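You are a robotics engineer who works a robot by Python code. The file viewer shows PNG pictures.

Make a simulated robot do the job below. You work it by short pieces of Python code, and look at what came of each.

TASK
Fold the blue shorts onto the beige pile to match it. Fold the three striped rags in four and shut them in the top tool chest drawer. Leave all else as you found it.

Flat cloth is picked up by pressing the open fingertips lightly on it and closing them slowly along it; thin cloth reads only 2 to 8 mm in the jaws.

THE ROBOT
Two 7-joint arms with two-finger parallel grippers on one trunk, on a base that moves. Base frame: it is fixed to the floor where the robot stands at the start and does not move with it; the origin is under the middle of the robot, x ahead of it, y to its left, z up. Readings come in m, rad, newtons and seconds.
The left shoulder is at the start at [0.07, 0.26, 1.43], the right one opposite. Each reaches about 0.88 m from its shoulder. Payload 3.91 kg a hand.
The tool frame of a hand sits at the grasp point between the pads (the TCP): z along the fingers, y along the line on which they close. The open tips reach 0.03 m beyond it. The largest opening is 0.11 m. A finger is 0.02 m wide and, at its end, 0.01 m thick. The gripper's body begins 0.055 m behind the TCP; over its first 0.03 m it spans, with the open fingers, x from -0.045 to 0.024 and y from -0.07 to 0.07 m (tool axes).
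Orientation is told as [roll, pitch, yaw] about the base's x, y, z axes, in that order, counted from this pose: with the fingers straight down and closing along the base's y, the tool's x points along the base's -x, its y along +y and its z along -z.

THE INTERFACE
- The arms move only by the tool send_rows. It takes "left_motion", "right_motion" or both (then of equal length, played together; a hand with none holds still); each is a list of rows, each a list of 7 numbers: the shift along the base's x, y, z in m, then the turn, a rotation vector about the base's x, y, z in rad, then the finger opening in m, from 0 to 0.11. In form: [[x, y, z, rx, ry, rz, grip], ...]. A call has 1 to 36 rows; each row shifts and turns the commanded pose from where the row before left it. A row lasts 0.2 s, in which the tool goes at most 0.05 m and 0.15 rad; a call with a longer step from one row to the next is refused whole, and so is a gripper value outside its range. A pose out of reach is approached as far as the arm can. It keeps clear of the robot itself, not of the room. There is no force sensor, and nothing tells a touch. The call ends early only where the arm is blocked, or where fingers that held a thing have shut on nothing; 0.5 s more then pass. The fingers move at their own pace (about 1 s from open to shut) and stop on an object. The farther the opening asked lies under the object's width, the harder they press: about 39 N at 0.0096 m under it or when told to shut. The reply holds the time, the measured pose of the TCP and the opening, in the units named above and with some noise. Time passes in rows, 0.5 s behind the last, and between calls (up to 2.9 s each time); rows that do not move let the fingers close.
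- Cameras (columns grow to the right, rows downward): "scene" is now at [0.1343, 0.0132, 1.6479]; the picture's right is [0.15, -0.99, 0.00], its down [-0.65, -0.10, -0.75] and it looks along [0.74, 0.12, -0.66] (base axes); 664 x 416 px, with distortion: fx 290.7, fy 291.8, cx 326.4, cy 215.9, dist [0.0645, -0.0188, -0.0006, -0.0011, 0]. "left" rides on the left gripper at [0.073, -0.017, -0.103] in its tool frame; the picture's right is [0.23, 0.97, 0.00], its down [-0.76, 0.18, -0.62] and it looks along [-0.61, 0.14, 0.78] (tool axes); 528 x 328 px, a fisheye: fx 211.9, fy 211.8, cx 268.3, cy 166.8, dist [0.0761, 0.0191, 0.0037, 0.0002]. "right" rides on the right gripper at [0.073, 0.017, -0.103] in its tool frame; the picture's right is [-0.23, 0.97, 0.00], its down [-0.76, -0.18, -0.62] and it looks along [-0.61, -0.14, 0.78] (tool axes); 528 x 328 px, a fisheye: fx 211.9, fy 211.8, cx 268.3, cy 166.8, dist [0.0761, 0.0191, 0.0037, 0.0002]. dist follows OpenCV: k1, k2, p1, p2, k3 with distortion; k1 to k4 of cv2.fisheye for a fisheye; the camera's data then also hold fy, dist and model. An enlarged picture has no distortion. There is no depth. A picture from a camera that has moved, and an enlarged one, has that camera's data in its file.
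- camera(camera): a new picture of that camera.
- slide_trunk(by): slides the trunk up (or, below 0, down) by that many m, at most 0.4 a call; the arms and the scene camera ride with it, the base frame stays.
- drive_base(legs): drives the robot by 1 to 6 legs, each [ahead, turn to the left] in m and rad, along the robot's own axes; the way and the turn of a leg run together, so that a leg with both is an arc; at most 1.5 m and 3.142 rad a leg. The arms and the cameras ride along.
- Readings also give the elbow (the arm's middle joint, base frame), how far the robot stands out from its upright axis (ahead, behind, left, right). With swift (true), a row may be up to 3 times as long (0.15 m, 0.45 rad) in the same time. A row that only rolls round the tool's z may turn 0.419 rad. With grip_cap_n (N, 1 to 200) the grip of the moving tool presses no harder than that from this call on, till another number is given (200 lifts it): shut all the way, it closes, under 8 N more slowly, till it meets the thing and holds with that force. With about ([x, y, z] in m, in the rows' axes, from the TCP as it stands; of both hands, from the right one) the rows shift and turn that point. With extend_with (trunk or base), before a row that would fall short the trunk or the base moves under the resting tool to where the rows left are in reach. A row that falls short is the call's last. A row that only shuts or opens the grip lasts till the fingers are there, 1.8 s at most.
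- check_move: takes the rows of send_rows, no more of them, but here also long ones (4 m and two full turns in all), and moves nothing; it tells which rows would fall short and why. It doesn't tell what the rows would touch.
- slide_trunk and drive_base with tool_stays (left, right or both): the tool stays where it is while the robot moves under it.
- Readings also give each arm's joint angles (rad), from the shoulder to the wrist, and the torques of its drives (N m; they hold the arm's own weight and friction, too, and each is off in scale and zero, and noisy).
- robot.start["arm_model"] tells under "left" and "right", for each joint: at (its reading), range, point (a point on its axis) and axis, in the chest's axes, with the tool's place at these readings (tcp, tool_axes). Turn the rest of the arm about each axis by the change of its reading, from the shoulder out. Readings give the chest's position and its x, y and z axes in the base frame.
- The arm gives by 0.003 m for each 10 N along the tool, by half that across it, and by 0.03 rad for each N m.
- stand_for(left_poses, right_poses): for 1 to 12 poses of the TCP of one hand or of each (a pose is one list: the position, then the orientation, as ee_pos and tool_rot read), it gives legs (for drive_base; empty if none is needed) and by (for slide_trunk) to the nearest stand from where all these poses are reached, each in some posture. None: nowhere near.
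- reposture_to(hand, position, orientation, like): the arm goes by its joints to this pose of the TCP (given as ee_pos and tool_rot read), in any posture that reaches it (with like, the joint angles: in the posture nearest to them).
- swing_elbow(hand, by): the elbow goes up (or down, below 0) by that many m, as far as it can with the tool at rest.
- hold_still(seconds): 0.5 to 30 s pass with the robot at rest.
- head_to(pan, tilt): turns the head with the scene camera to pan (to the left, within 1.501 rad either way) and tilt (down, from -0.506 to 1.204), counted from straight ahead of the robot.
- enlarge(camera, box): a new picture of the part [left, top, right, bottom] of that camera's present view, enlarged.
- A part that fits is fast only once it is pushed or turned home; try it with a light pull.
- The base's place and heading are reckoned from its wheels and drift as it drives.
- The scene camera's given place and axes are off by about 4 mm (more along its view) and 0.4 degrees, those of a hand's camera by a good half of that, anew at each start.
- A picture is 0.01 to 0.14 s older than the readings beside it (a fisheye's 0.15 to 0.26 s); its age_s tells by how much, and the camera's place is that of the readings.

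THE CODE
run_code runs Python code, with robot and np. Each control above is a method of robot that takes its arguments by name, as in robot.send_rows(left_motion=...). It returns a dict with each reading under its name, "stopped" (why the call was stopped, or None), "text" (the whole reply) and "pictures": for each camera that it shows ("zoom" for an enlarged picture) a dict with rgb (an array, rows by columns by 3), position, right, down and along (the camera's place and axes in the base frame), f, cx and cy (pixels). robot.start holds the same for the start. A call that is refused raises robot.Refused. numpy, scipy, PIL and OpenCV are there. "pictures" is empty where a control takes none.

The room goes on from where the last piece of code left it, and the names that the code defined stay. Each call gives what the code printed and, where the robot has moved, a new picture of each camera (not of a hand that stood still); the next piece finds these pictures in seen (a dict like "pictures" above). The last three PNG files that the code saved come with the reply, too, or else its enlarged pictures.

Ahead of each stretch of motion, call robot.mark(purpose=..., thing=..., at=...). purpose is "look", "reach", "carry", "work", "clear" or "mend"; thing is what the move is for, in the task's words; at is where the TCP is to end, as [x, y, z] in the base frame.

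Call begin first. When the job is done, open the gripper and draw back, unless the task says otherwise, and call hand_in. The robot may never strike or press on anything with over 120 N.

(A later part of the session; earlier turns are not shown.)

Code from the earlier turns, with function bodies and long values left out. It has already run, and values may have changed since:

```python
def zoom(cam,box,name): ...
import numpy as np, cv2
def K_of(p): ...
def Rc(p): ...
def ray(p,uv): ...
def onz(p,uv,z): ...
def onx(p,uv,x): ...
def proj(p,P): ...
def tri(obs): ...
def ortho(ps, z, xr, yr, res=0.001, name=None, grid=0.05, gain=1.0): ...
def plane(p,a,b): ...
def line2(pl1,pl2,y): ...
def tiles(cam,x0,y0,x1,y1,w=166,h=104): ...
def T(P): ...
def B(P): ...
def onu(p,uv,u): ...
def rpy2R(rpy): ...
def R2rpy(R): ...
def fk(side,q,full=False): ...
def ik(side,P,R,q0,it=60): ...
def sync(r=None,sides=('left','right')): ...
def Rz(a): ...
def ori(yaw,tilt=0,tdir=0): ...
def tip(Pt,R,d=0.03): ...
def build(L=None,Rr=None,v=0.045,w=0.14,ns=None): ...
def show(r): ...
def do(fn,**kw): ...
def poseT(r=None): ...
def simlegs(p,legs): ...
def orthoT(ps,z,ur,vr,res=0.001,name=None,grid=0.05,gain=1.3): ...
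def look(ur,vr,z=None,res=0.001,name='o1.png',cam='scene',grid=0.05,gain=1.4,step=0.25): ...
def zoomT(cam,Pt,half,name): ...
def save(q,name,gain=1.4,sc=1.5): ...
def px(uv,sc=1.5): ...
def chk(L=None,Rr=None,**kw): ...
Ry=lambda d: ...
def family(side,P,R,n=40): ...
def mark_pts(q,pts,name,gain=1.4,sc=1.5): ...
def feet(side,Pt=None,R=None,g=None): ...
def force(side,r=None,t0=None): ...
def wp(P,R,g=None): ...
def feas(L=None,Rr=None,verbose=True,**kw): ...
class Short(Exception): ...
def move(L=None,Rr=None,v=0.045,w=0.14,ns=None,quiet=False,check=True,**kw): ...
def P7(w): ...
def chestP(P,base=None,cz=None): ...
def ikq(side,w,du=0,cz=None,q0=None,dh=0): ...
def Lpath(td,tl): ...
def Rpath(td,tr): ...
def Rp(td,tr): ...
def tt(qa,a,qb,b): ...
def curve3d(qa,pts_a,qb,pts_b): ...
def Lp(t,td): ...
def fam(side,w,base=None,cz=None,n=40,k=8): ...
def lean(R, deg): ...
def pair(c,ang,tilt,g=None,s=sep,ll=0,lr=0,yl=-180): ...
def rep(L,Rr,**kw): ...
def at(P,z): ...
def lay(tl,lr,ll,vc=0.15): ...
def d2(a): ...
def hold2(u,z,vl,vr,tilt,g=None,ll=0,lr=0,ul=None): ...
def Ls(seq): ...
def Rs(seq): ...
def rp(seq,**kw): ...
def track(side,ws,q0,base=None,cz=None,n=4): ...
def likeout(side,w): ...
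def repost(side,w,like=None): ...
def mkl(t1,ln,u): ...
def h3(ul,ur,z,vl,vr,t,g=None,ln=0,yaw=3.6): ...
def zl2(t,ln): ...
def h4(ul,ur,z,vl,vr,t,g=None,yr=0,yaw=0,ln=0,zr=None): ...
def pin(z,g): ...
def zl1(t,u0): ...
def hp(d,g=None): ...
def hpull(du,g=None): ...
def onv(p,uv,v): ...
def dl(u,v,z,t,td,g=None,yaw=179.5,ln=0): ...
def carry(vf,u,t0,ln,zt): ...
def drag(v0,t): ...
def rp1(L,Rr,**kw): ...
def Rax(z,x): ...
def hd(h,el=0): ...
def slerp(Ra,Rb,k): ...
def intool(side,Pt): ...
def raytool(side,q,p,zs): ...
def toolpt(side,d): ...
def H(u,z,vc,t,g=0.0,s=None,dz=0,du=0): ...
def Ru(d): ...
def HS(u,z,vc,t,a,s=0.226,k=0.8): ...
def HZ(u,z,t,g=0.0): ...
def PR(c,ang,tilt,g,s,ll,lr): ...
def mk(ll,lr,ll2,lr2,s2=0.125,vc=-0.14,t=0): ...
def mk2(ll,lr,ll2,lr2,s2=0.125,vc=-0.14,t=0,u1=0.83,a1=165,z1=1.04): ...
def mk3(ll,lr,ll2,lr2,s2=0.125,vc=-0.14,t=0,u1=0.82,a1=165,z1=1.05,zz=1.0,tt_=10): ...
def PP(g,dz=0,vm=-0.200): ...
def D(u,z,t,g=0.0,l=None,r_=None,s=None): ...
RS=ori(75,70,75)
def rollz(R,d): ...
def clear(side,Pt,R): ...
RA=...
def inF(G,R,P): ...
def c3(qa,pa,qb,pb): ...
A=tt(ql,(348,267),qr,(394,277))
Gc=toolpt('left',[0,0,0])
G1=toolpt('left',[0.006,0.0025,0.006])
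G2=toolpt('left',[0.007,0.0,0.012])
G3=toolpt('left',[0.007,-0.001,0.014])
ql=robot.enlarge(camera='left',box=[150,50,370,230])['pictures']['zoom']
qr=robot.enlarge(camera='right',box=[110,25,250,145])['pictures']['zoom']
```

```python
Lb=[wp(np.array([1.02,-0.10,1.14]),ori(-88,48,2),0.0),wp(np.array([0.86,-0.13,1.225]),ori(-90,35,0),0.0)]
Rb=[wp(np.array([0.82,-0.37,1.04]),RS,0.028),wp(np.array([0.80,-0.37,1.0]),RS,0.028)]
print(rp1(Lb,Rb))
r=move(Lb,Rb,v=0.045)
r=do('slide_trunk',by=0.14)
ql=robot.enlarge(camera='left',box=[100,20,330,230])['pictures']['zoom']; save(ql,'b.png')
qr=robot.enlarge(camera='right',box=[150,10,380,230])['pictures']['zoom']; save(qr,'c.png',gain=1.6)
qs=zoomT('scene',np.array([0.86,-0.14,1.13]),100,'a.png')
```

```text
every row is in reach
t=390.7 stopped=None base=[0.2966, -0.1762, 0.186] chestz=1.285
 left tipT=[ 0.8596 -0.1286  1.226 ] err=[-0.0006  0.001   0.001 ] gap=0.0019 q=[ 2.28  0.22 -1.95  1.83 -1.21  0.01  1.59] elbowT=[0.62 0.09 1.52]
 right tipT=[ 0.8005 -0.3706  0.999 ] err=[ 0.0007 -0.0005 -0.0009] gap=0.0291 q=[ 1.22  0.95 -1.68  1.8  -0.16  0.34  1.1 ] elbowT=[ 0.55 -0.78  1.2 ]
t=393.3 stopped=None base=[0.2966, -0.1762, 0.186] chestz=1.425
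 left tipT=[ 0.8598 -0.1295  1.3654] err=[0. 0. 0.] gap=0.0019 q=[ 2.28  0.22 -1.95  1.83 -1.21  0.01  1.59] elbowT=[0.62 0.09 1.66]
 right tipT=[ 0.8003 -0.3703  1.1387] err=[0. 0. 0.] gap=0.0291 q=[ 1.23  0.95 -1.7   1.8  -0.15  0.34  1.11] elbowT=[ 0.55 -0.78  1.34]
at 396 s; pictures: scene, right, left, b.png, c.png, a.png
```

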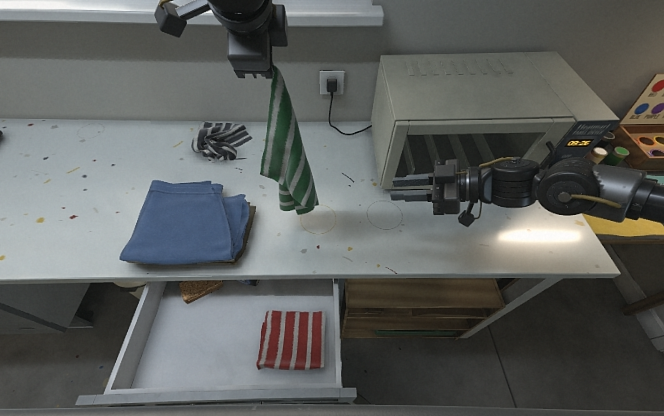

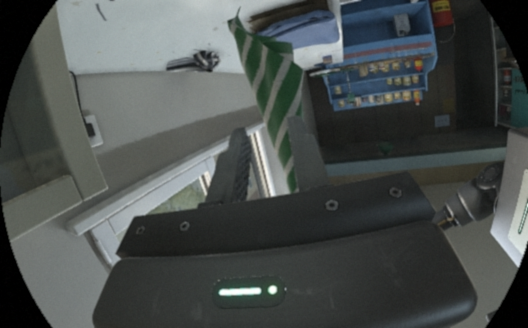

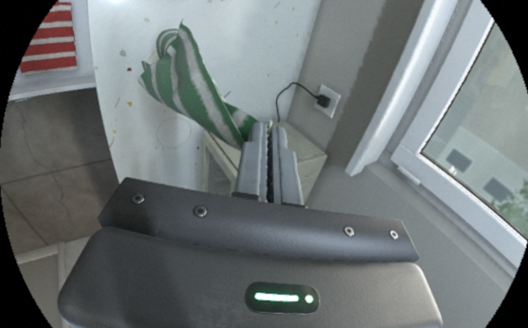

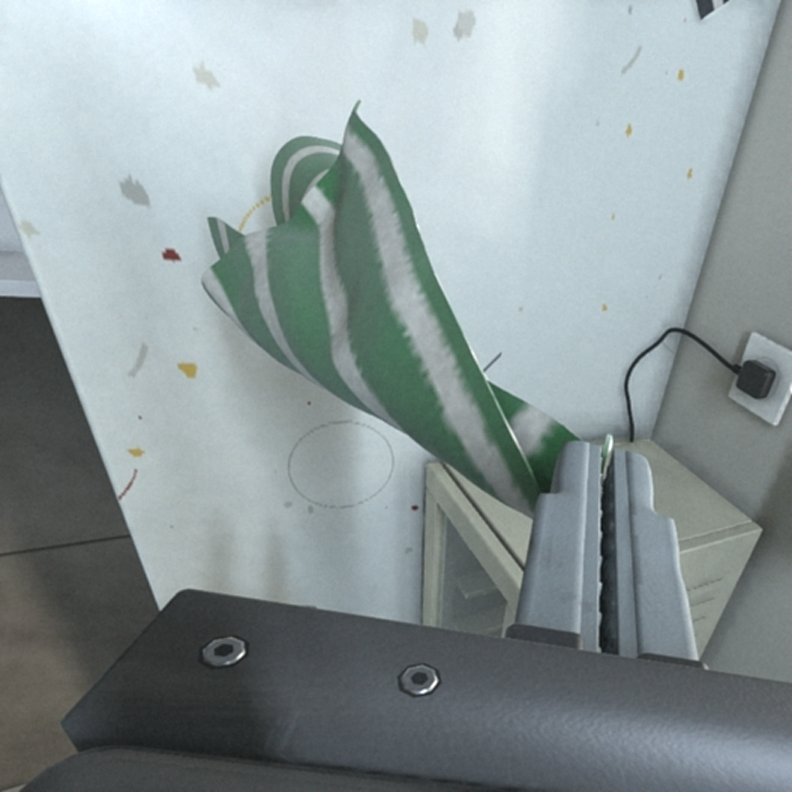

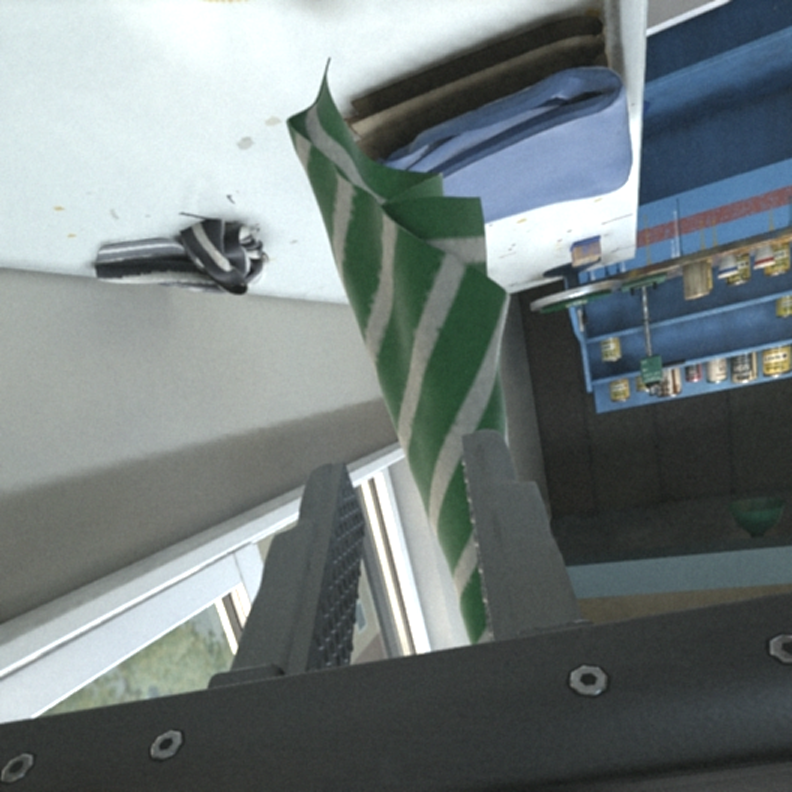

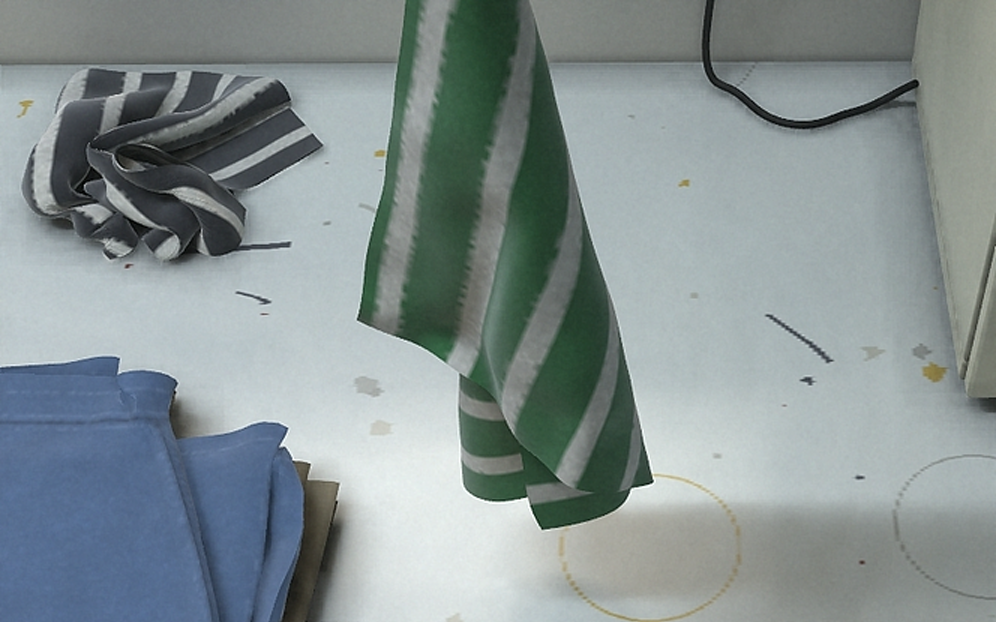

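```python
C=tt(qs,(358,320),ql,(357,101))
tt(qs,(398,336),ql,(343,147)); tt(qs,(448,360),ql,(315,186)); tt(qs,(476,380),ql,(302,202)); tt(qs,(506,420),ql,(268,228))
print(c3(qs,[(365,265),(385,200),(392,130),(400,60)],ql,[(357,101),(360,118),(385,155),(412,210),(425,260),(460,325),(490,385),(535,480)]))
print('other corners'); tt(qs,(541,528),ql,(209,218)); tt(qs,(541,528),qr,(481,197))
```

```text
[ 0.8696 -0.0728  1.1168] miss 0.0036
[ 0.8632 -0.0923  1.1129] miss 0.0044
[ 0.8518 -0.1142  1.1066] miss 0.0006
[ 0.8481 -0.1254  1.0954] miss 0.0031
[ 0.8317 -0.1409  1.0859] miss 0.0011
[[ 0.8641 -0.0826  1.1569  0.    ]
 [ 0.8659 -0.0976  1.1935  0.0001]
 [ 0.8575 -0.109   1.2379  0.    ]
 [ 0.8546 -0.1184  1.2737  0.0001]]
other corners
[ 0.8115 -0.1533  1.0249] miss 0.0022
[ 0.808  -0.1549  1.0313] miss 0.0005
at 396 s; pictures: none, as the robot has not moved
```

```python
for (u,v,t,td) in [(0.86,-0.13,35,0),(0.86,-0.13,15,0),(0.86,-0.13,55,0),(0.9,-0.13,75,0),(0.86,-0.13,35,40),(0.86,-0.13,35,-40),(0.88,-0.03,55,25),(0.88,-0.03,70,35),(0.88,0.05,60,45)]:
    best=None
    for y in range(-60,121,10):
        P=np.array([u,v,1.365])
        L=[wp(P,ori((-90+y)/2,(35+t)/2,td),0.0),wp(P,ori(y,t,td),0.0)]
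        if feas(L,None,verbose=False): best=y
        elif best is not None: break
    print((u,v,t,td),best)
```

```text
(0.86, -0.13, 35, 0) -10
(0.86, -0.13, 15, 0) 10
(0.86, -0.13, 55, 0) -30
(0.9, -0.13, 75, 0) -40
(0.86, -0.13, 35, 40) 0
(0.86, -0.13, 35, -40) 10
(0.88, -0.03, 55, 25) -20
(0.88, -0.03, 70, 35) -30
(0.88, 0.05, 60, 45) -10
at 396 s; pictures: scene
```

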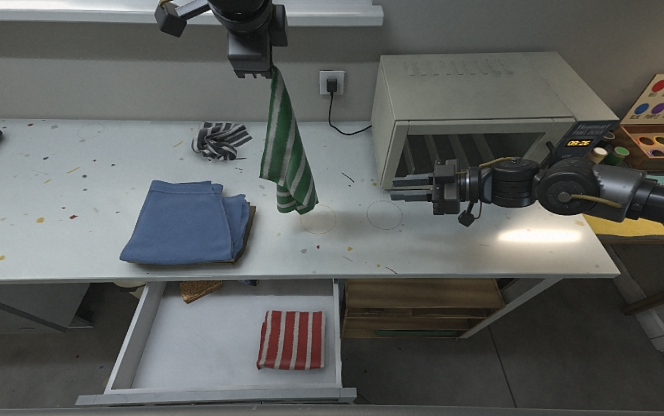

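```python
for P in [(0.82,-0.10,1.125),(0.84,-0.20,1.125),(0.84,0.0,1.125)]:
  for el in (-10,-25,-40):
    best=None
    for h in range(60,-61,-10):
        R_=Rax(hd(h,el),[0,0,-1])
        Rm=Rax(hd((h+75)/2,(el-20)/2),[0,0,-1])
        Rr=[wp(np.array([0.76,-0.28,1.135]),Rm,0.04),wp(np.array(P)-0.05*hd(h,el),R_,0.04),wp(np.array(P),R_,0.04)]
        if feas(None,Rr,verbose=False): best=h
        elif best is not None: break
    print(P,el,best)
```

```text
(0.82, -0.1, 1.125) -10 20
(0.82, -0.1, 1.125) -25 20
(0.82, -0.1, 1.125) -40 30
(0.84, -0.2, 1.125) -10 10
(0.84, -0.2, 1.125) -25 20
(0.84, -0.2, 1.125) -40 30
(0.84, 0.0, 1.125) -10 20
(0.84, 0.0, 1.125) -25 10
(0.84, 0.0, 1.125) -40 20
at 396 s; pictures: scene
```

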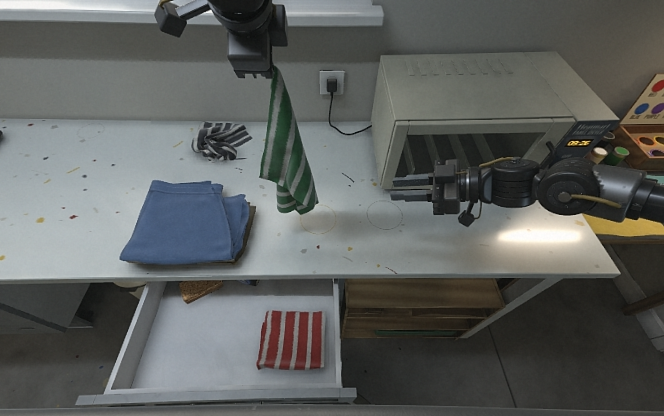

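```python
np.set_printoptions(precision=2,suppress=True,linewidth=150)
P=np.array([0.84,-0.12,1.125])
for h in (10,-10):
  for el in (-5,-25):
    for up in (-1,1):
        print(h,el,up); print(fam('right',wp(P,Rax(hd(h,el),[0,0,up]),0.04),k=3))
np.set_printoptions(precision=4,suppress=True,linewidth=150)
R_=Rax(hd(0,-20),[0,0,-1]); Rm=Rax(hd(38,-20),[0,0,-1])
print(rp1(None,[wp(np.array([0.76,-0.28,1.135]),Rm,0.04),wp(P-0.05*hd(0,-20),R_,0.04),wp(P,R_,0.04)]))
```

```text
10 -5 -1
[[ 0.21 -0.29 -0.95  1.54  0.85 -0.32 -0.24  0.16 -0.13 -0.34]
 [ 0.36 -0.21 -1.17  1.5   1.05 -0.44 -0.09  0.21 -0.15 -0.34]
 [ 1.43 -0.23 -2.32  1.6  -0.04 -1.68  2.33  0.43 -0.15 -0.07]]
10 -5 1
[[ 0.14 -0.36 -0.83  1.55  0.73 -0.26  2.81  0.14 -0.11 -0.34]
 [ 0.67 -0.13 -1.63  1.43  1.38 -0.75 -2.98  0.3  -0.18 -0.29]
 [ 1.44 -0.24 -2.39  1.6   0.19 -1.68 -0.96  0.43 -0.15 -0.07]]
10 -25 -1
[[ 0.38 -0.35 -1.01  1.59  1.17 -0.83 -0.44  0.21 -0.11 -0.32]
 [ 1.16 -0.   -1.8   1.69  0.18 -1.53  1.54  0.41 -0.23 -0.16]
 [ 1.59 -0.38 -2.13  1.55 -1.37 -1.08 -2.74  0.41 -0.1  -0.01]]
10 -25 1
[[ 0.34 -0.38 -0.95  1.6   1.13 -0.79  2.66  0.2  -0.1  -0.32]
 [ 1.13 -0.04 -1.91  1.65  0.8  -1.52 -2.11  0.41 -0.21 -0.17]
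 [ 1.49 -0.31 -1.98  1.54 -1.43 -1.19  0.27  0.42 -0.12 -0.04]]
-10 -5 -1
[[ 1.14 -0.29 -1.87  1.3  -0.62 -1.9   2.5   0.39 -0.12 -0.16]
 [ 1.17 -0.28 -1.95  1.33 -0.4  -1.89  2.35  0.39 -0.13 -0.15]
 [ 1.22 -0.29 -2.1   1.35  0.01 -1.88  2.08  0.4  -0.13 -0.14]]
-10 -5 1
[[ 1.06 -0.34 -1.69  1.18 -1.13 -1.96 -0.28  0.37 -0.11 -0.17]
 [ 1.12 -0.3  -1.81  1.28 -0.77 -1.92 -0.53  0.38 -0.12 -0.16]
 [ 1.27 -0.37 -2.36  1.29  0.71 -1.91 -1.52  0.39 -0.1  -0.12]]
-10 -25 -1
[[ 0.97 -0.27 -1.3   1.34 -1.1  -1.87  2.5   0.37 -0.13 -0.2 ]
 [ 1.03 -0.19 -1.5   1.45 -0.52 -1.82  2.1   0.38 -0.16 -0.19]
 [ 1.16 -0.22 -1.93  1.42  0.69 -1.83  1.3   0.4  -0.15 -0.15]]
-10 -25 1
[[ 0.98 -0.25 -1.33  1.36 -1.02 -1.86 -0.7   0.37 -0.14 -0.2 ]
 [ 1.01 -0.21 -1.44  1.42 -0.7  -1.83 -0.92  0.38 -0.15 -0.19]
 [ 1.21 -0.37 -2.2   1.23  1.45 -1.94 -2.38  0.39 -0.1  -0.14]]
right hand would fall short: row 9, 10 (row 9: the arm would meet the robot's body; short by 0.024 m and 0.087 rad; AP)
at 396 s; pictures: scene
```

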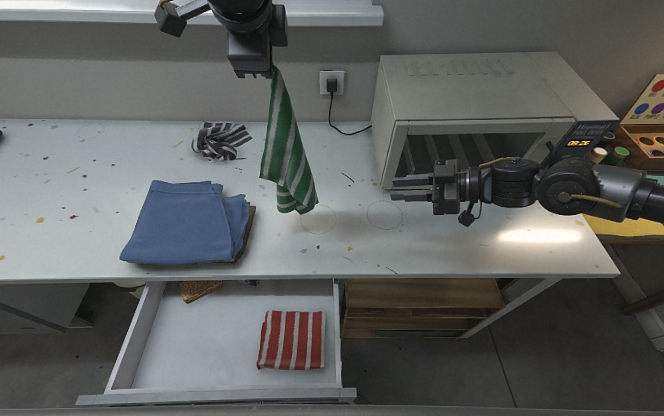

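```python
for (u,v,t,td) in [(0.92,-0.2,20,0),(0.92,-0.2,30,-30),(0.95,-0.2,30,-30),(0.95,-0.15,25,-30),(0.92,-0.13,15,-30),(0.95,-0.22,40,-45),(0.92,-0.25,40,-60),(0.95,-0.15,40,-60)]:
    best=None
    for y in range(-60,121,10):
        P=np.array([u,v,1.365])
        L=[wp((P+np.array([0.86,-0.13,1.365]))/2,ori((-90+y)/2,(35+t)/2,td/2),0.0),wp(P,ori(y,t,td),0.0)]
        if feas(L,None,verbose=False): best=y
        elif best is not None: break
    P=np.array([u-0.045,v+0.02,1.125]); out=[]
    for el in (-10,-25):
      bh=None
      for h in range(40,-61,-10):
        R_=Rax(hd(h,el),[0,0,-1]); Rm=Rax(hd((h+75)/2,(el-20)/2),[0,0,-1])
        Rr=[wp(np.array([0.80,-0.30,1.135]),Rm,0.04),wp(np.array(P)-0.05*hd(h,el),R_,0.04),wp(np.array(P),R_,0.04)]
        if feas(None,Rr,verbose=False): bh=h
        elif bh is not None: break
      out.append(bh)
    print((u,v,t,td),best,out)
```

```text
(0.92, -0.2, 20, 0) 20 [10, 0]
(0.92, -0.2, 30, -30) 10 [10, 0]
(0.95, -0.2, 30, -30) 20 [0, -10]
(0.95, -0.15, 25, -30) 30 [10, -10]
(0.92, -0.13, 15, -30) 30 [10, 0]
(0.95, -0.22, 40, -45) 30 [0, -10]
(0.92, -0.25, 40, -60) 20 [0, 0]
(0.95, -0.15, 40, -60) 30 [10, -10]
at 396 s; pictures: scene
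```

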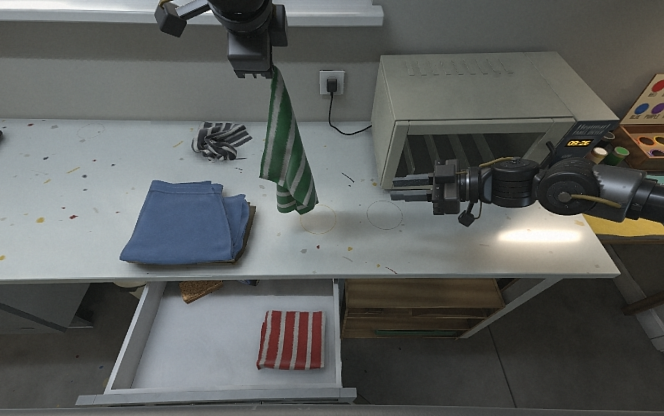

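```python
PLh=np.array([0.95,-0.19,1.365])
L=[wp((PLh+np.array([0.86,-0.13,1.365]))/2,ori(-32,31,-17),0.0),wp(PLh,ori(25,28,-35),0.0)]
print(rp1(L,None))
r=move(L,None,w=0.15)
ql=robot.enlarge(camera='left',box=[150,20,380,230])['pictures']['zoom']; save(ql,'b.png')
qr=robot.enlarge(camera='right',box=[100,10,300,210])['pictures']['zoom']; save(qr,'c.png',gain=1.6)
qs=zoomT('scene',np.array([0.93,-0.19,1.17]),100,'a.png')
```

```text
every row is in reach
t=399.9 stopped=None base=[0.2966, -0.1762, 0.186] chestz=1.426
 left tipT=[ 0.9497 -0.1896  1.366 ] err=[-0.0005  0.0003  0.0009] gap=0.0019 q=[ 1.93  0.15 -1.52  1.09 -1.36  0.09  3.01] elbowT=[0.68 0.06 1.56]
 right tipT=[ 0.8005 -0.3705  1.1394] err=[ 0.0003 -0.0002  0.0007] gap=0.0291 q=[ 1.23  0.95 -1.7   1.8  -0.15  0.34  1.11] elbowT=[ 0.55 -0.78  1.34]
at 402 s; pictures: scene, left, b.png, c.png, a.png
```

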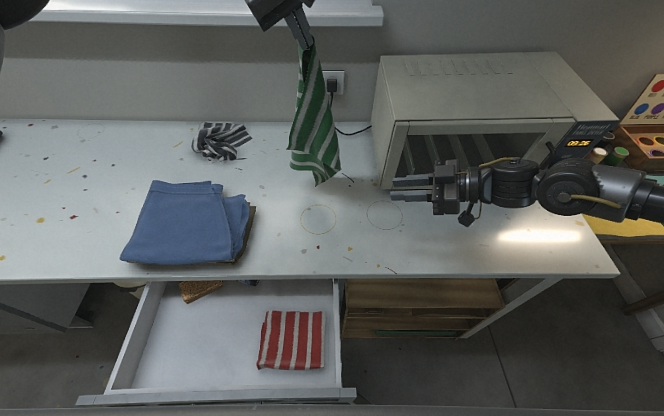

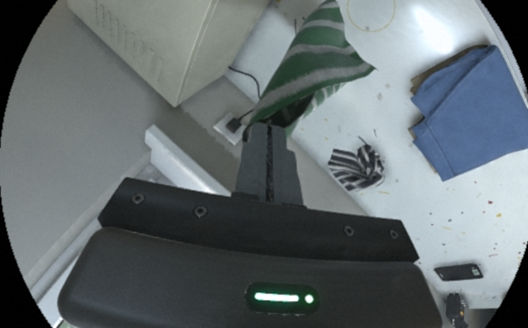

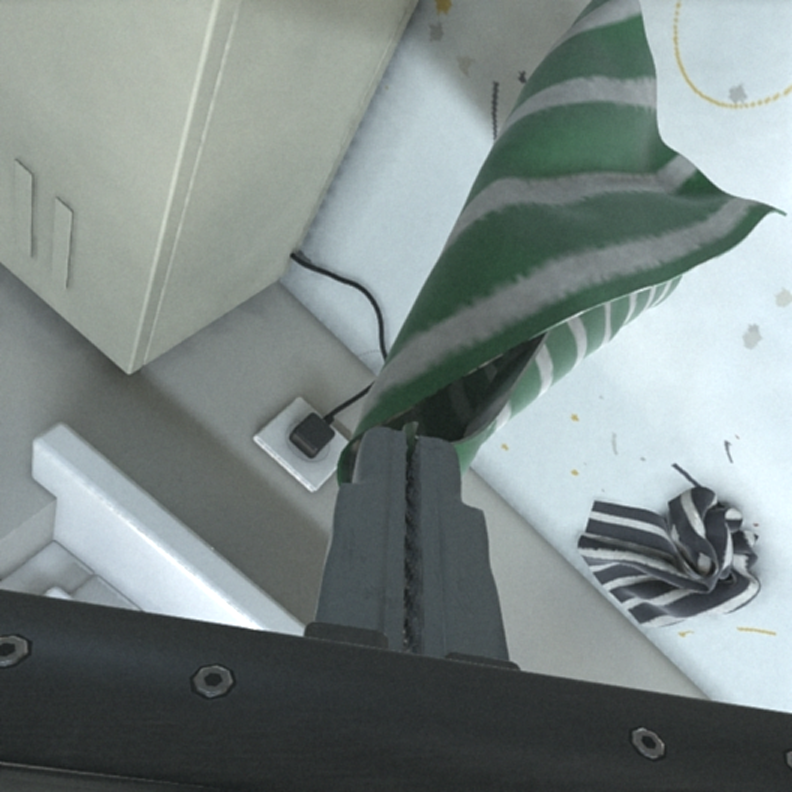

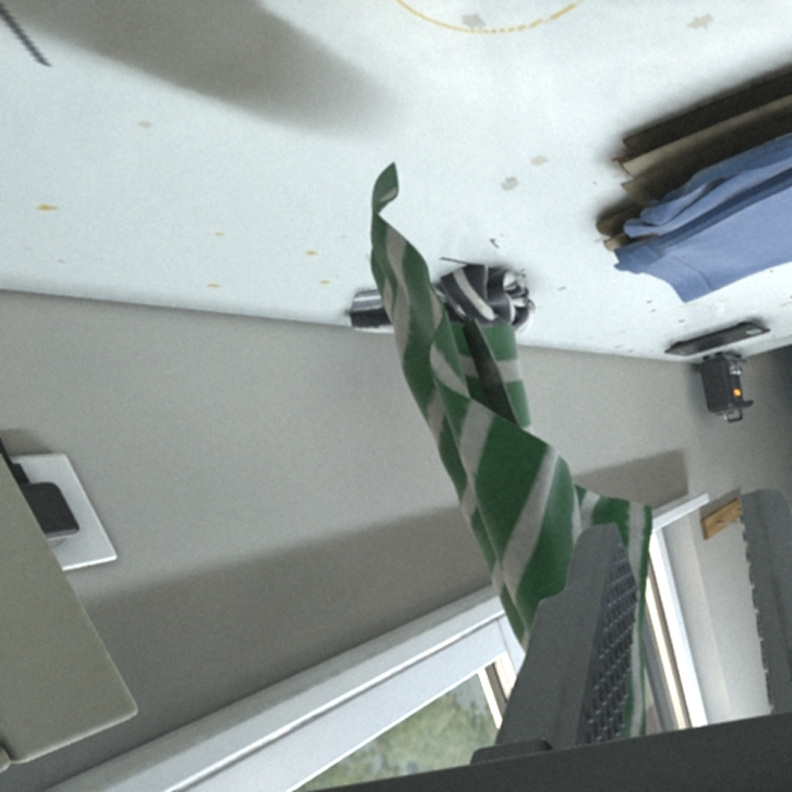

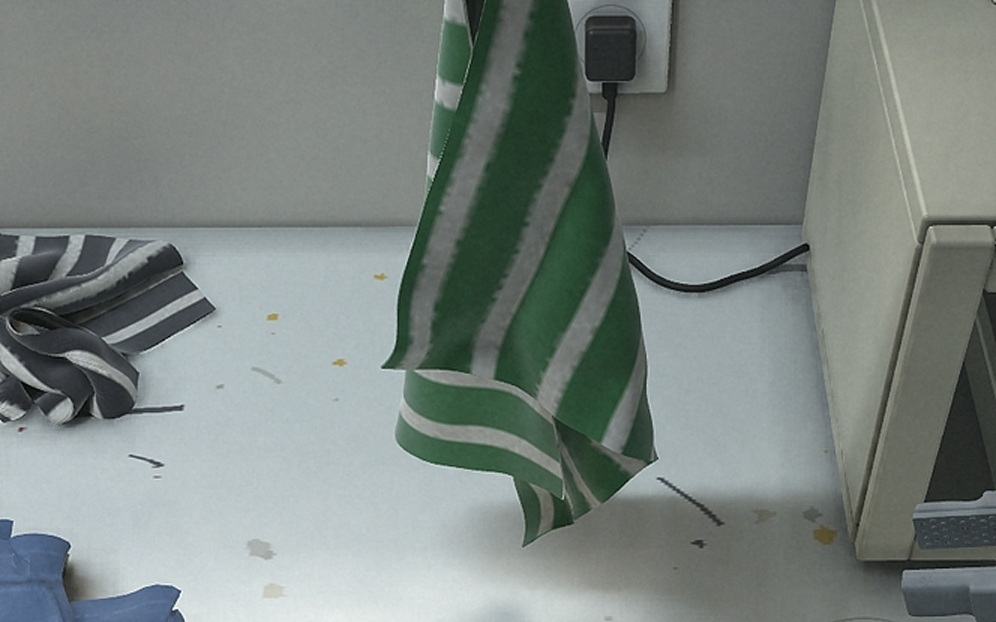

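```python
C=tt(qs,(382,368),ql,(787,214)); tt(qs,(382,368),qr,(651,507))
print('long edge')
tt(qs,(400,369),ql,(762,203)); tt(qs,(422,369),ql,(730,195)); tt(qs,(472,373),ql,(697,170)); tt(qs,(495,377),ql,(678,154)); tt(qs,(537,402),ql,(656,105))
tt(qs,(400,369),qr,(643,504)); tt(qs,(422,369),qr,(630,501)); tt(qs,(472,373),qr,(600,494))
print(c3(qs,[(396,340),(398,300),(410,250),(430,190),(460,100)],ql,[(787,214),(770,213),(745,245),(680,275),(590,307),(520,345),(450,385),(390,420)]))
```

```text
[ 0.8999 -0.1359  1.161 ] miss 0.0017
[ 0.9092 -0.135   1.1523] miss 0.0003
long edge
[ 0.9053 -0.1442  1.1553] miss 0.0001
[ 0.9139 -0.154   1.1475] miss 0.0014
[ 0.9193 -0.1743  1.1404] miss 0.0046
[ 0.9225 -0.1851  1.1348] miss 0.0046
[ 0.9212 -0.2063  1.1194] miss 0.0026
[ 0.9112 -0.1429  1.1491] miss 0.0014
[ 0.9153 -0.1527  1.1452] miss 0.0020
[ 0.9225 -0.1758  1.136 ] miss 0.0021
[[ 0.9468 -0.1374  1.1372  0.    ]
 [ 0.9311 -0.1434  1.1749  0.    ]
 [ 0.9319 -0.1517  1.2026  0.    ]
 [ 0.9375 -0.1628  1.2304  0.    ]
 [ 0.9556 -0.1775  1.2626  0.    ]]
at 402 s; pictures: none, as the robot has not moved
```

```python
C=np.array([0.907,-0.135,1.153])
print(c3(qs,[(396,340),(398,300),(410,250)],qr,[(651,507),(651,540),(646,580),(643,640),(644,700)]))
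def hook(h,el,g=0.046,depth=0.024,side=0.007):
    R_=Rax(hd(h,el),[-0.3,0.25,-0.9]); x,y,z=T(R_[:,0]),T(R_[:,1]),T(R_[:,2])
    s=np.sign(y[1])   # +y of the tool points left if s>0
    G=C-0.009*x+depth*z-s*(g/2-side)*y
    return G,R_
for el in (0,-10,-20):
  for h in (0,-10,-15,-20,-25,-30):
    G,R_=hook(h,el); Rm=Rax(hd((h+75)/2,(el-20)/2),[0,0,-1])
    Rr=[wp(np.array([0.82,-0.27,1.155]),Rm,0.04),wp(G-0.06*hd(h,el),R_,0.046),wp(G,R_,0.046)]
    print(el,h,rp1(None,Rr)[:130])
```

```text
[[ 0.9099 -0.1434  1.169   0.    ]
 [ 0.9159 -0.1458  1.1873  0.    ]
 [ 0.9212 -0.1532  1.2108  0.    ]]
0 0 every row is in reach
0 -10 right hand would fall short: row 11, 12 (row 11: the arm would meet the robot's body; short by 0.014 m and 0.07 rad; AP)
0 -15 right hand would fall short: row 11, 12 (row 11: the arm would meet the robot's body; short by 0.026 m and 0.14 rad; AP)
0 -20 right hand would fall short: row 12, 13, 14 (row 12: the arm would meet the robot's body; short by 0.019 m and 0.105 rad; the last
0 -25 right hand would fall short: row 11, 12, 13, 14 (row 11: the arm would meet the robot's body; short by 0.007 m and 0.035 rad; the 
0 -30 right hand would fall short: row 11, 12, 13, 14 (row 11: the arm would meet the robot's body; short by 0.017 m and 0.087 rad; the 
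-10 0 every row is in reach
-10 -10 right hand would fall short: row 11, 12 (row 11: the arm would meet the robot's body; short by 0.014 m and 0.07 rad; AP)
-10 -15 right hand would fall short: row 11, 12, 13 (row 11: the arm would meet the robot's body; short by 0.007 m and 0.035 rad; AP)
-10 -20 right hand would fall short: row 11, 12, 13 (row 11: the arm would meet the robot's body; short by 0.02 m and 0.105 rad; AP)
-10 -25 right hand would fall short: row 11, 12, 13, 14 (row 11: the arm would meet the robot's body; short by 0.01 m and 0.052 rad; AP)
-10 -30 right hand would fall short: row 11, 12, 13, 14 (row 11: the arm would meet the robot's body; short by 0.023 m and 0.122 rad; AP)
-20 0 right hand would fall short: row 11 (row 11: the arm would meet the robot's body; short by 0.013 m and 0.07 rad; AP)
-20 -10 right hand would fall short: row 11, 12 (row 11: the arm would meet the robot's body; short by 0.023 m and 0.122 rad; AP)
-20 -15 right hand would fall short: row 11, 12, 13 (row 11: the arm would meet the robot's body; short by 0.021 m and 0.122 rad; AP)
-20 -20 right hand would fall short: row 10, 11, 12, 13 (row 10: the arm would meet the robot's body; short by 0.011 m and 0.07 rad; AP)
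-20 -25 right hand would fall short: row 11, 12, 13, 14 (row 11: the arm would meet the robot's body; short by 0.022 m and 0.122 rad; AP)
-20 -30 right hand would fall short: row 10, 11, 12, 13, 14 (row 10: the arm would meet the robot's body; short by 0.012 m and 0.07 rad; A
at 406 s; pictures: scene
```

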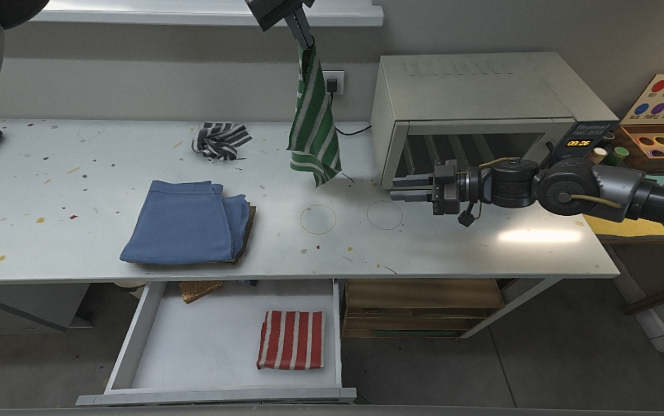

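```python
C0=C.copy(); off=C0-PLh
for (u,v) in [(0.95,-0.28),(0.93,-0.33),(0.91,-0.38),(0.96,-0.33),(0.93,-0.38)]:
    P=np.array([u,v,1.365]); by=None
    for t,td in [(28,-35),(40,-45),(50,-55),(35,-70),(50,-75)]:
        for y in (30,25,20,15,10,5,0):
            if feas([wp(P,ori(y,t,td),0.0)],None,verbose=False):
                if by is None or y>by[0]: by=(y,t,td)
                break
    C=P+off; bh=None
    for h in (0,-10,-15,-20,-25,-30,-35,-40):
        G,R_=hook(h,-8); Rm=Rax(hd((h+75)/2,-14),[0,0,-1])
        Rr=[wp(np.array([0.79,-0.37,1.155]),Rm,0.04),wp(G-0.04*hd(h,-8),R_,0.046),wp(G,R_,0.046)]
        if feas(None,Rr,verbose=False): bh=h
    print((u,v),by,bh)
C=C0
```

```text
(0.95, -0.28) (30, 28, -35) -10
(0.93, -0.33) (30, 28, -35) -10
(0.91, -0.38) (30, 35, -70) -15
(0.96, -0.33) (30, 28, -35) -15
(0.93, -0.38) (30, 40, -45) -15
at 406 s; pictures: scene
```

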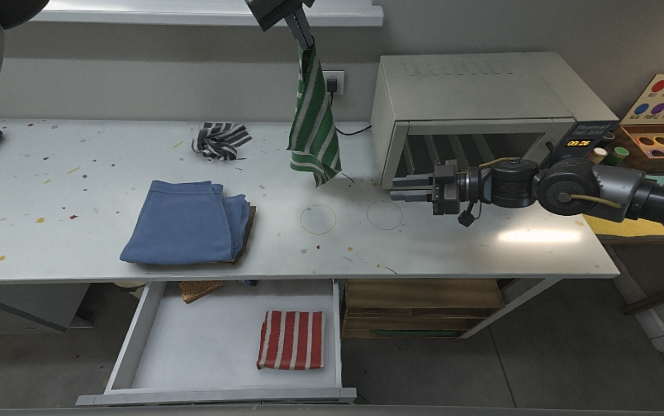

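```python
for (u,v) in [(0.96,-0.29),(0.98,-0.29),(0.94,-0.29)]:
    P=np.array([u,v,1.365])
    for t,td in [(28,-35),(35,-35),(40,-45),(25,-60),(35,-70),(30,-10)]:
        by=None
        for y in (70,60,55,50,45,40,35,30,25):
            if feas([wp(P,ori(y,t,td),0.0)],None,verbose=False): by=y; break
        print((u,v),t,td,by)
```

```text
(0.96, -0.29) 28 -35 40
(0.96, -0.29) 35 -35 30
(0.96, -0.29) 40 -45 35
(0.96, -0.29) 25 -60 30
(0.96, -0.29) 35 -70 50
(0.96, -0.29) 30 -10 30
(0.98, -0.29) 28 -35 40
(0.98, -0.29) 35 -35 40
(0.98, -0.29) 40 -45 45
(0.98, -0.29) 25 -60 None
(0.98, -0.29) 35 -70 30
(0.98, -0.29) 30 -10 30
(0.94, -0.29) 28 -35 30
(0.94, -0.29) 35 -35 25
(0.94, -0.29) 40 -45 25
(0.94, -0.29) 25 -60 40
(0.94, -0.29) 35 -70 40
(0.94, -0.29) 30 -10 25
at 406 s; pictures: scene
```

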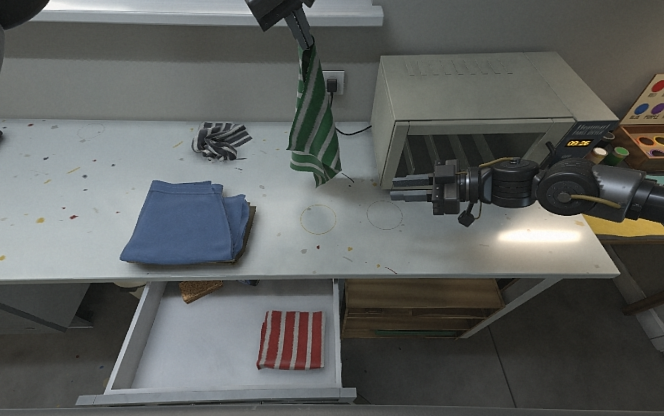

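```python
PLh=np.array([0.975,-0.29,1.365])
L=[wp(PLh,ori(44,38,-47),0.0),None]
C=PLh+off
G,RGk=hook(-10,-8); Rm=Rax(hd(32,-14),[0,0,-1])
Rr=[wp(np.array([0.83,-0.33,1.155]),Rm,0.04),wp(G-0.06*hd(-10,-8),RGk,0.046)]
print(rp1(L,Rr))
robot.mark(purpose='reach',thing='green striped rag',at=list(map(float,tip(G,RGk))))
r=move(L,Rr,w=0.15)
ql=robot.enlarge(camera='left',box=[220,0,440,200])['pictures']['zoom']; save(ql,'b.png')
qr=robot.enlarge(camera='right',box=[170,50,350,210])['pictures']['zoom']; save(qr,'c.png',gain=1.6)
qs=zoomT('scene',C,50,'a.png')
```

```text
every row is in reach
t=409.0 stopped=None base=[0.2966, -0.1762, 0.186] chestz=1.425
 left tipT=[ 0.9746 -0.2871  1.3651] err=[-0.001   0.0027  0.0001] gap=0.0019 q=[ 1.68 -0.07 -0.86  0.74 -1.44 -0.42  3.02] elbowT=[ 0.7  -0.02  1.48]
 right tipT=[ 0.8956 -0.245   1.1647] err=[0.0007 0.0013 0.001 ] gap=0.0453 q=[ 0.56 -0.16 -1.16  1.5   1.46 -0.64 -0.03] elbowT=[ 0.53 -0.4   1.12]
at 411 s; pictures: scene, right, left, b.png, c.png, a.png
```

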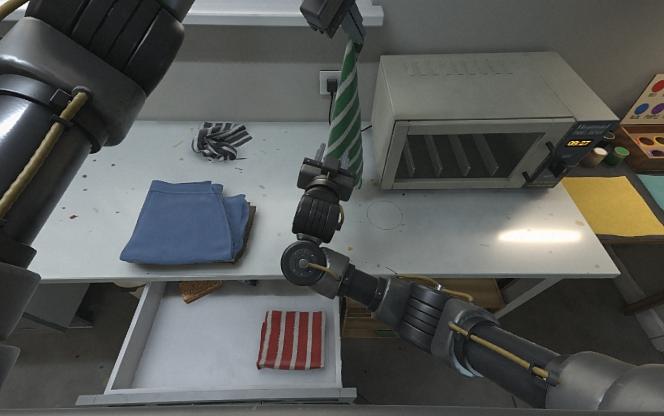

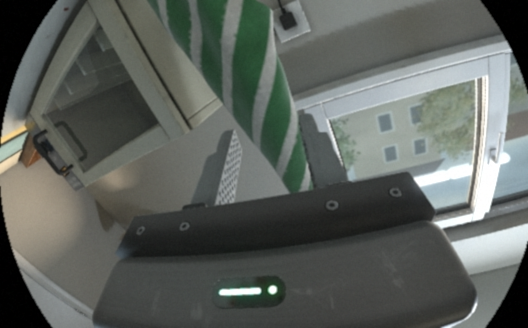

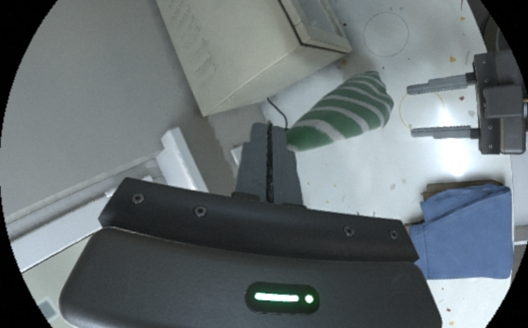

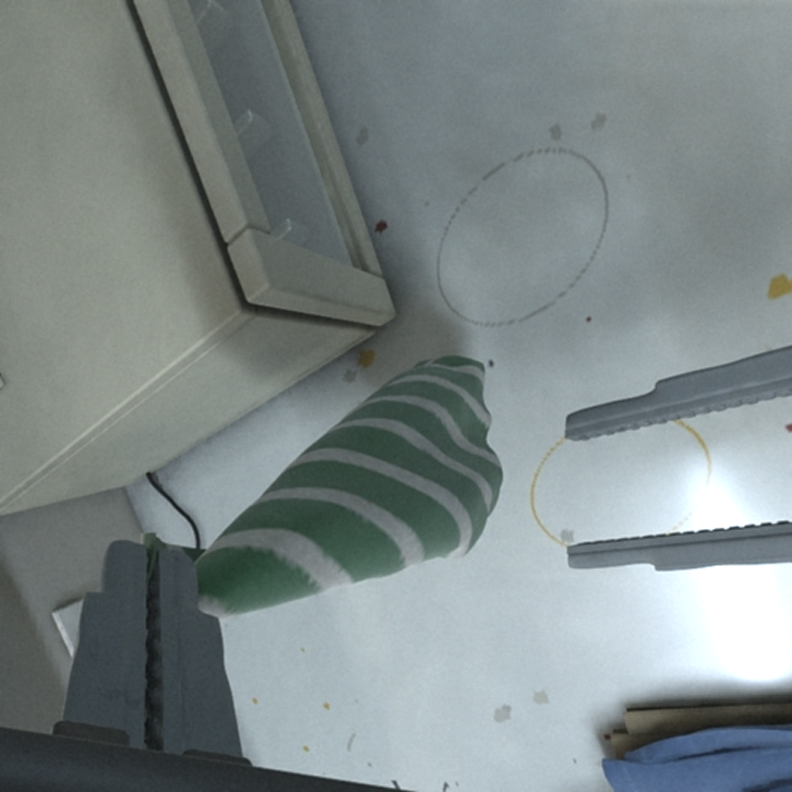

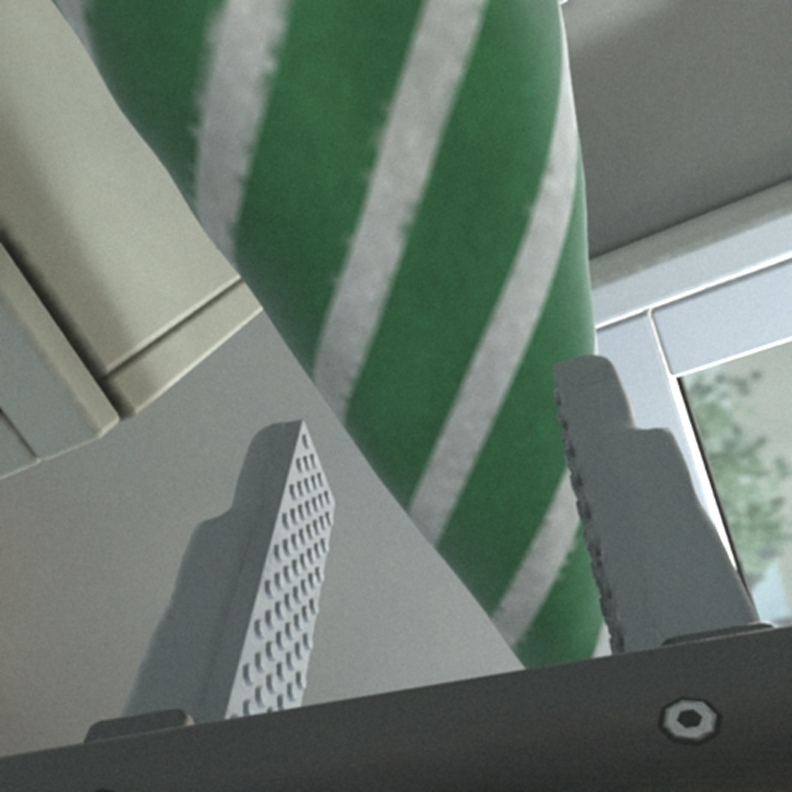

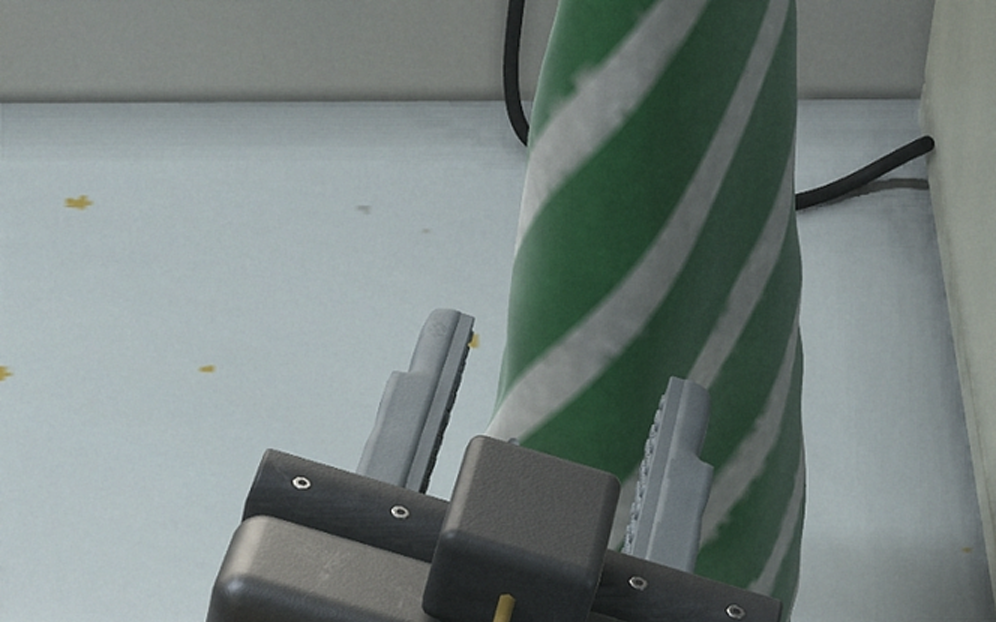

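```python
RSu=Rax(hd(70,-12),[0,0,1])
Lb=[wp(np.array([0.95,-0.23,1.365]),ori(-30,30,-25),0.0),wp(np.array([0.90,-0.17,1.365]),ori(-110,25,0),0.0),wp(np.array([0.87,-0.15,1.365]),ori(-190,22,0),0.0)]
for s in (1,-1):
    z1=hd(20,-12); z2=hd(50,-12)
    R1_=Rax(z1,s*np.cross([0,0,1],z1)*0.87+np.array([0,0,-0.5])); R2_=Rax(z2,s*np.cross([0,0,1],z2)*0.87+np.array([0,0,0.5]))
    Rb=[wp(np.array([0.84,-0.30,1.15]),R1_,0.035),wp(np.array([0.80,-0.34,1.14]),R2_,0.03),wp(np.array([0.80,-0.35,1.13]),RSu,0.03)]
    print(s,rp1(Lb,Rb,w=0.15))
print(fam('right',wp(np.array([0.80,-0.35,1.13]),RSu,0.03),k=5))
```

```text
1 right hand would fall short: row 23, 24, 25, 26, 27, 28, 29, 30 (row 23: joint 5, 7 at its end; short by 0.001 m and 0.052 rad; AP)
-1 every row is in reach
[[ 0.4011  0.5795 -0.3263  1.7623 -0.9815  0.1331 -2.4459  0.2226 -0.4592 -0.285 ]
 [ 0.6241  0.8347 -0.902   1.8058 -0.4636  0.2453 -2.2635  0.2444 -0.5244 -0.2095]
 [ 0.8481  0.9108 -1.3002  1.8161 -0.1787  0.2708 -2.1586  0.267  -0.5409 -0.1628]
 [ 0.9708  0.924  -1.5027  1.8178 -0.045   0.2749 -2.1091  0.2796 -0.5436 -0.1409]
 [ 1.269   0.8892 -1.9986  1.8134  0.2852  0.2639 -1.9869  0.3145 -0.5364 -0.0896]]
at 415 s; pictures: scene
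```

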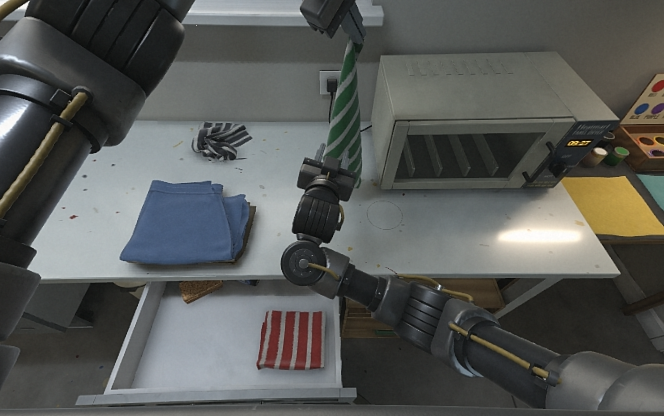

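```python
s=-1
R1_=Rax(z1,s*np.cross([0,0,1],z1)*0.6+np.array([0,0,-0.8])); R2_=Rax(hd(60,-12),s*np.cross([0,0,1],z2))
Rb=[wp(np.array([0.84,-0.30,1.15]),R1_,0.035),wp(np.array([0.80,-0.34,1.14]),R2_,0.03),None]
robot.mark(purpose='mend',thing='green striped rag',at=list(map(float,Lb[-1][0])))
print(rp1(Lb,Rb,w=0.15))
r=move(Lb,Rb,w=0.15)
ql=robot.enlarge(camera='left',box=[150,20,400,230])['pictures']['zoom']; save(ql,'b.png')
qr=robot.enlarge(camera='right',box=[130,20,400,230])['pictures']['zoom']; save(qr,'c.png',gain=1.6)
qs=zoomT('scene',np.array([0.87,-0.15,1.17]),110,'a.png')
```

```text
every row is in reach
t=422.7 stopped=None base=[0.2966, -0.1762, 0.186] chestz=1.425
 left tipT=[ 0.87   -0.1505  1.3649] err=[ 0.0002 -0.0005 -0.    ] gap=0.0019 q=[ 2.36  0.08 -2.18  1.56 -1.    0.42 -0.27] elbowT=[0.6  0.03 1.68]
 right tipT=[ 0.8007 -0.3396  1.1412] err=[0.0008 0.0005 0.0013] gap=0.0322 q=[ 0.87  0.92 -1.4   1.95 -0.01  0.   -0.5 ] elbowT=[ 0.52 -0.77  1.27]
at 425 s; pictures: scene, right, left, b.png, c.png, a.png
```

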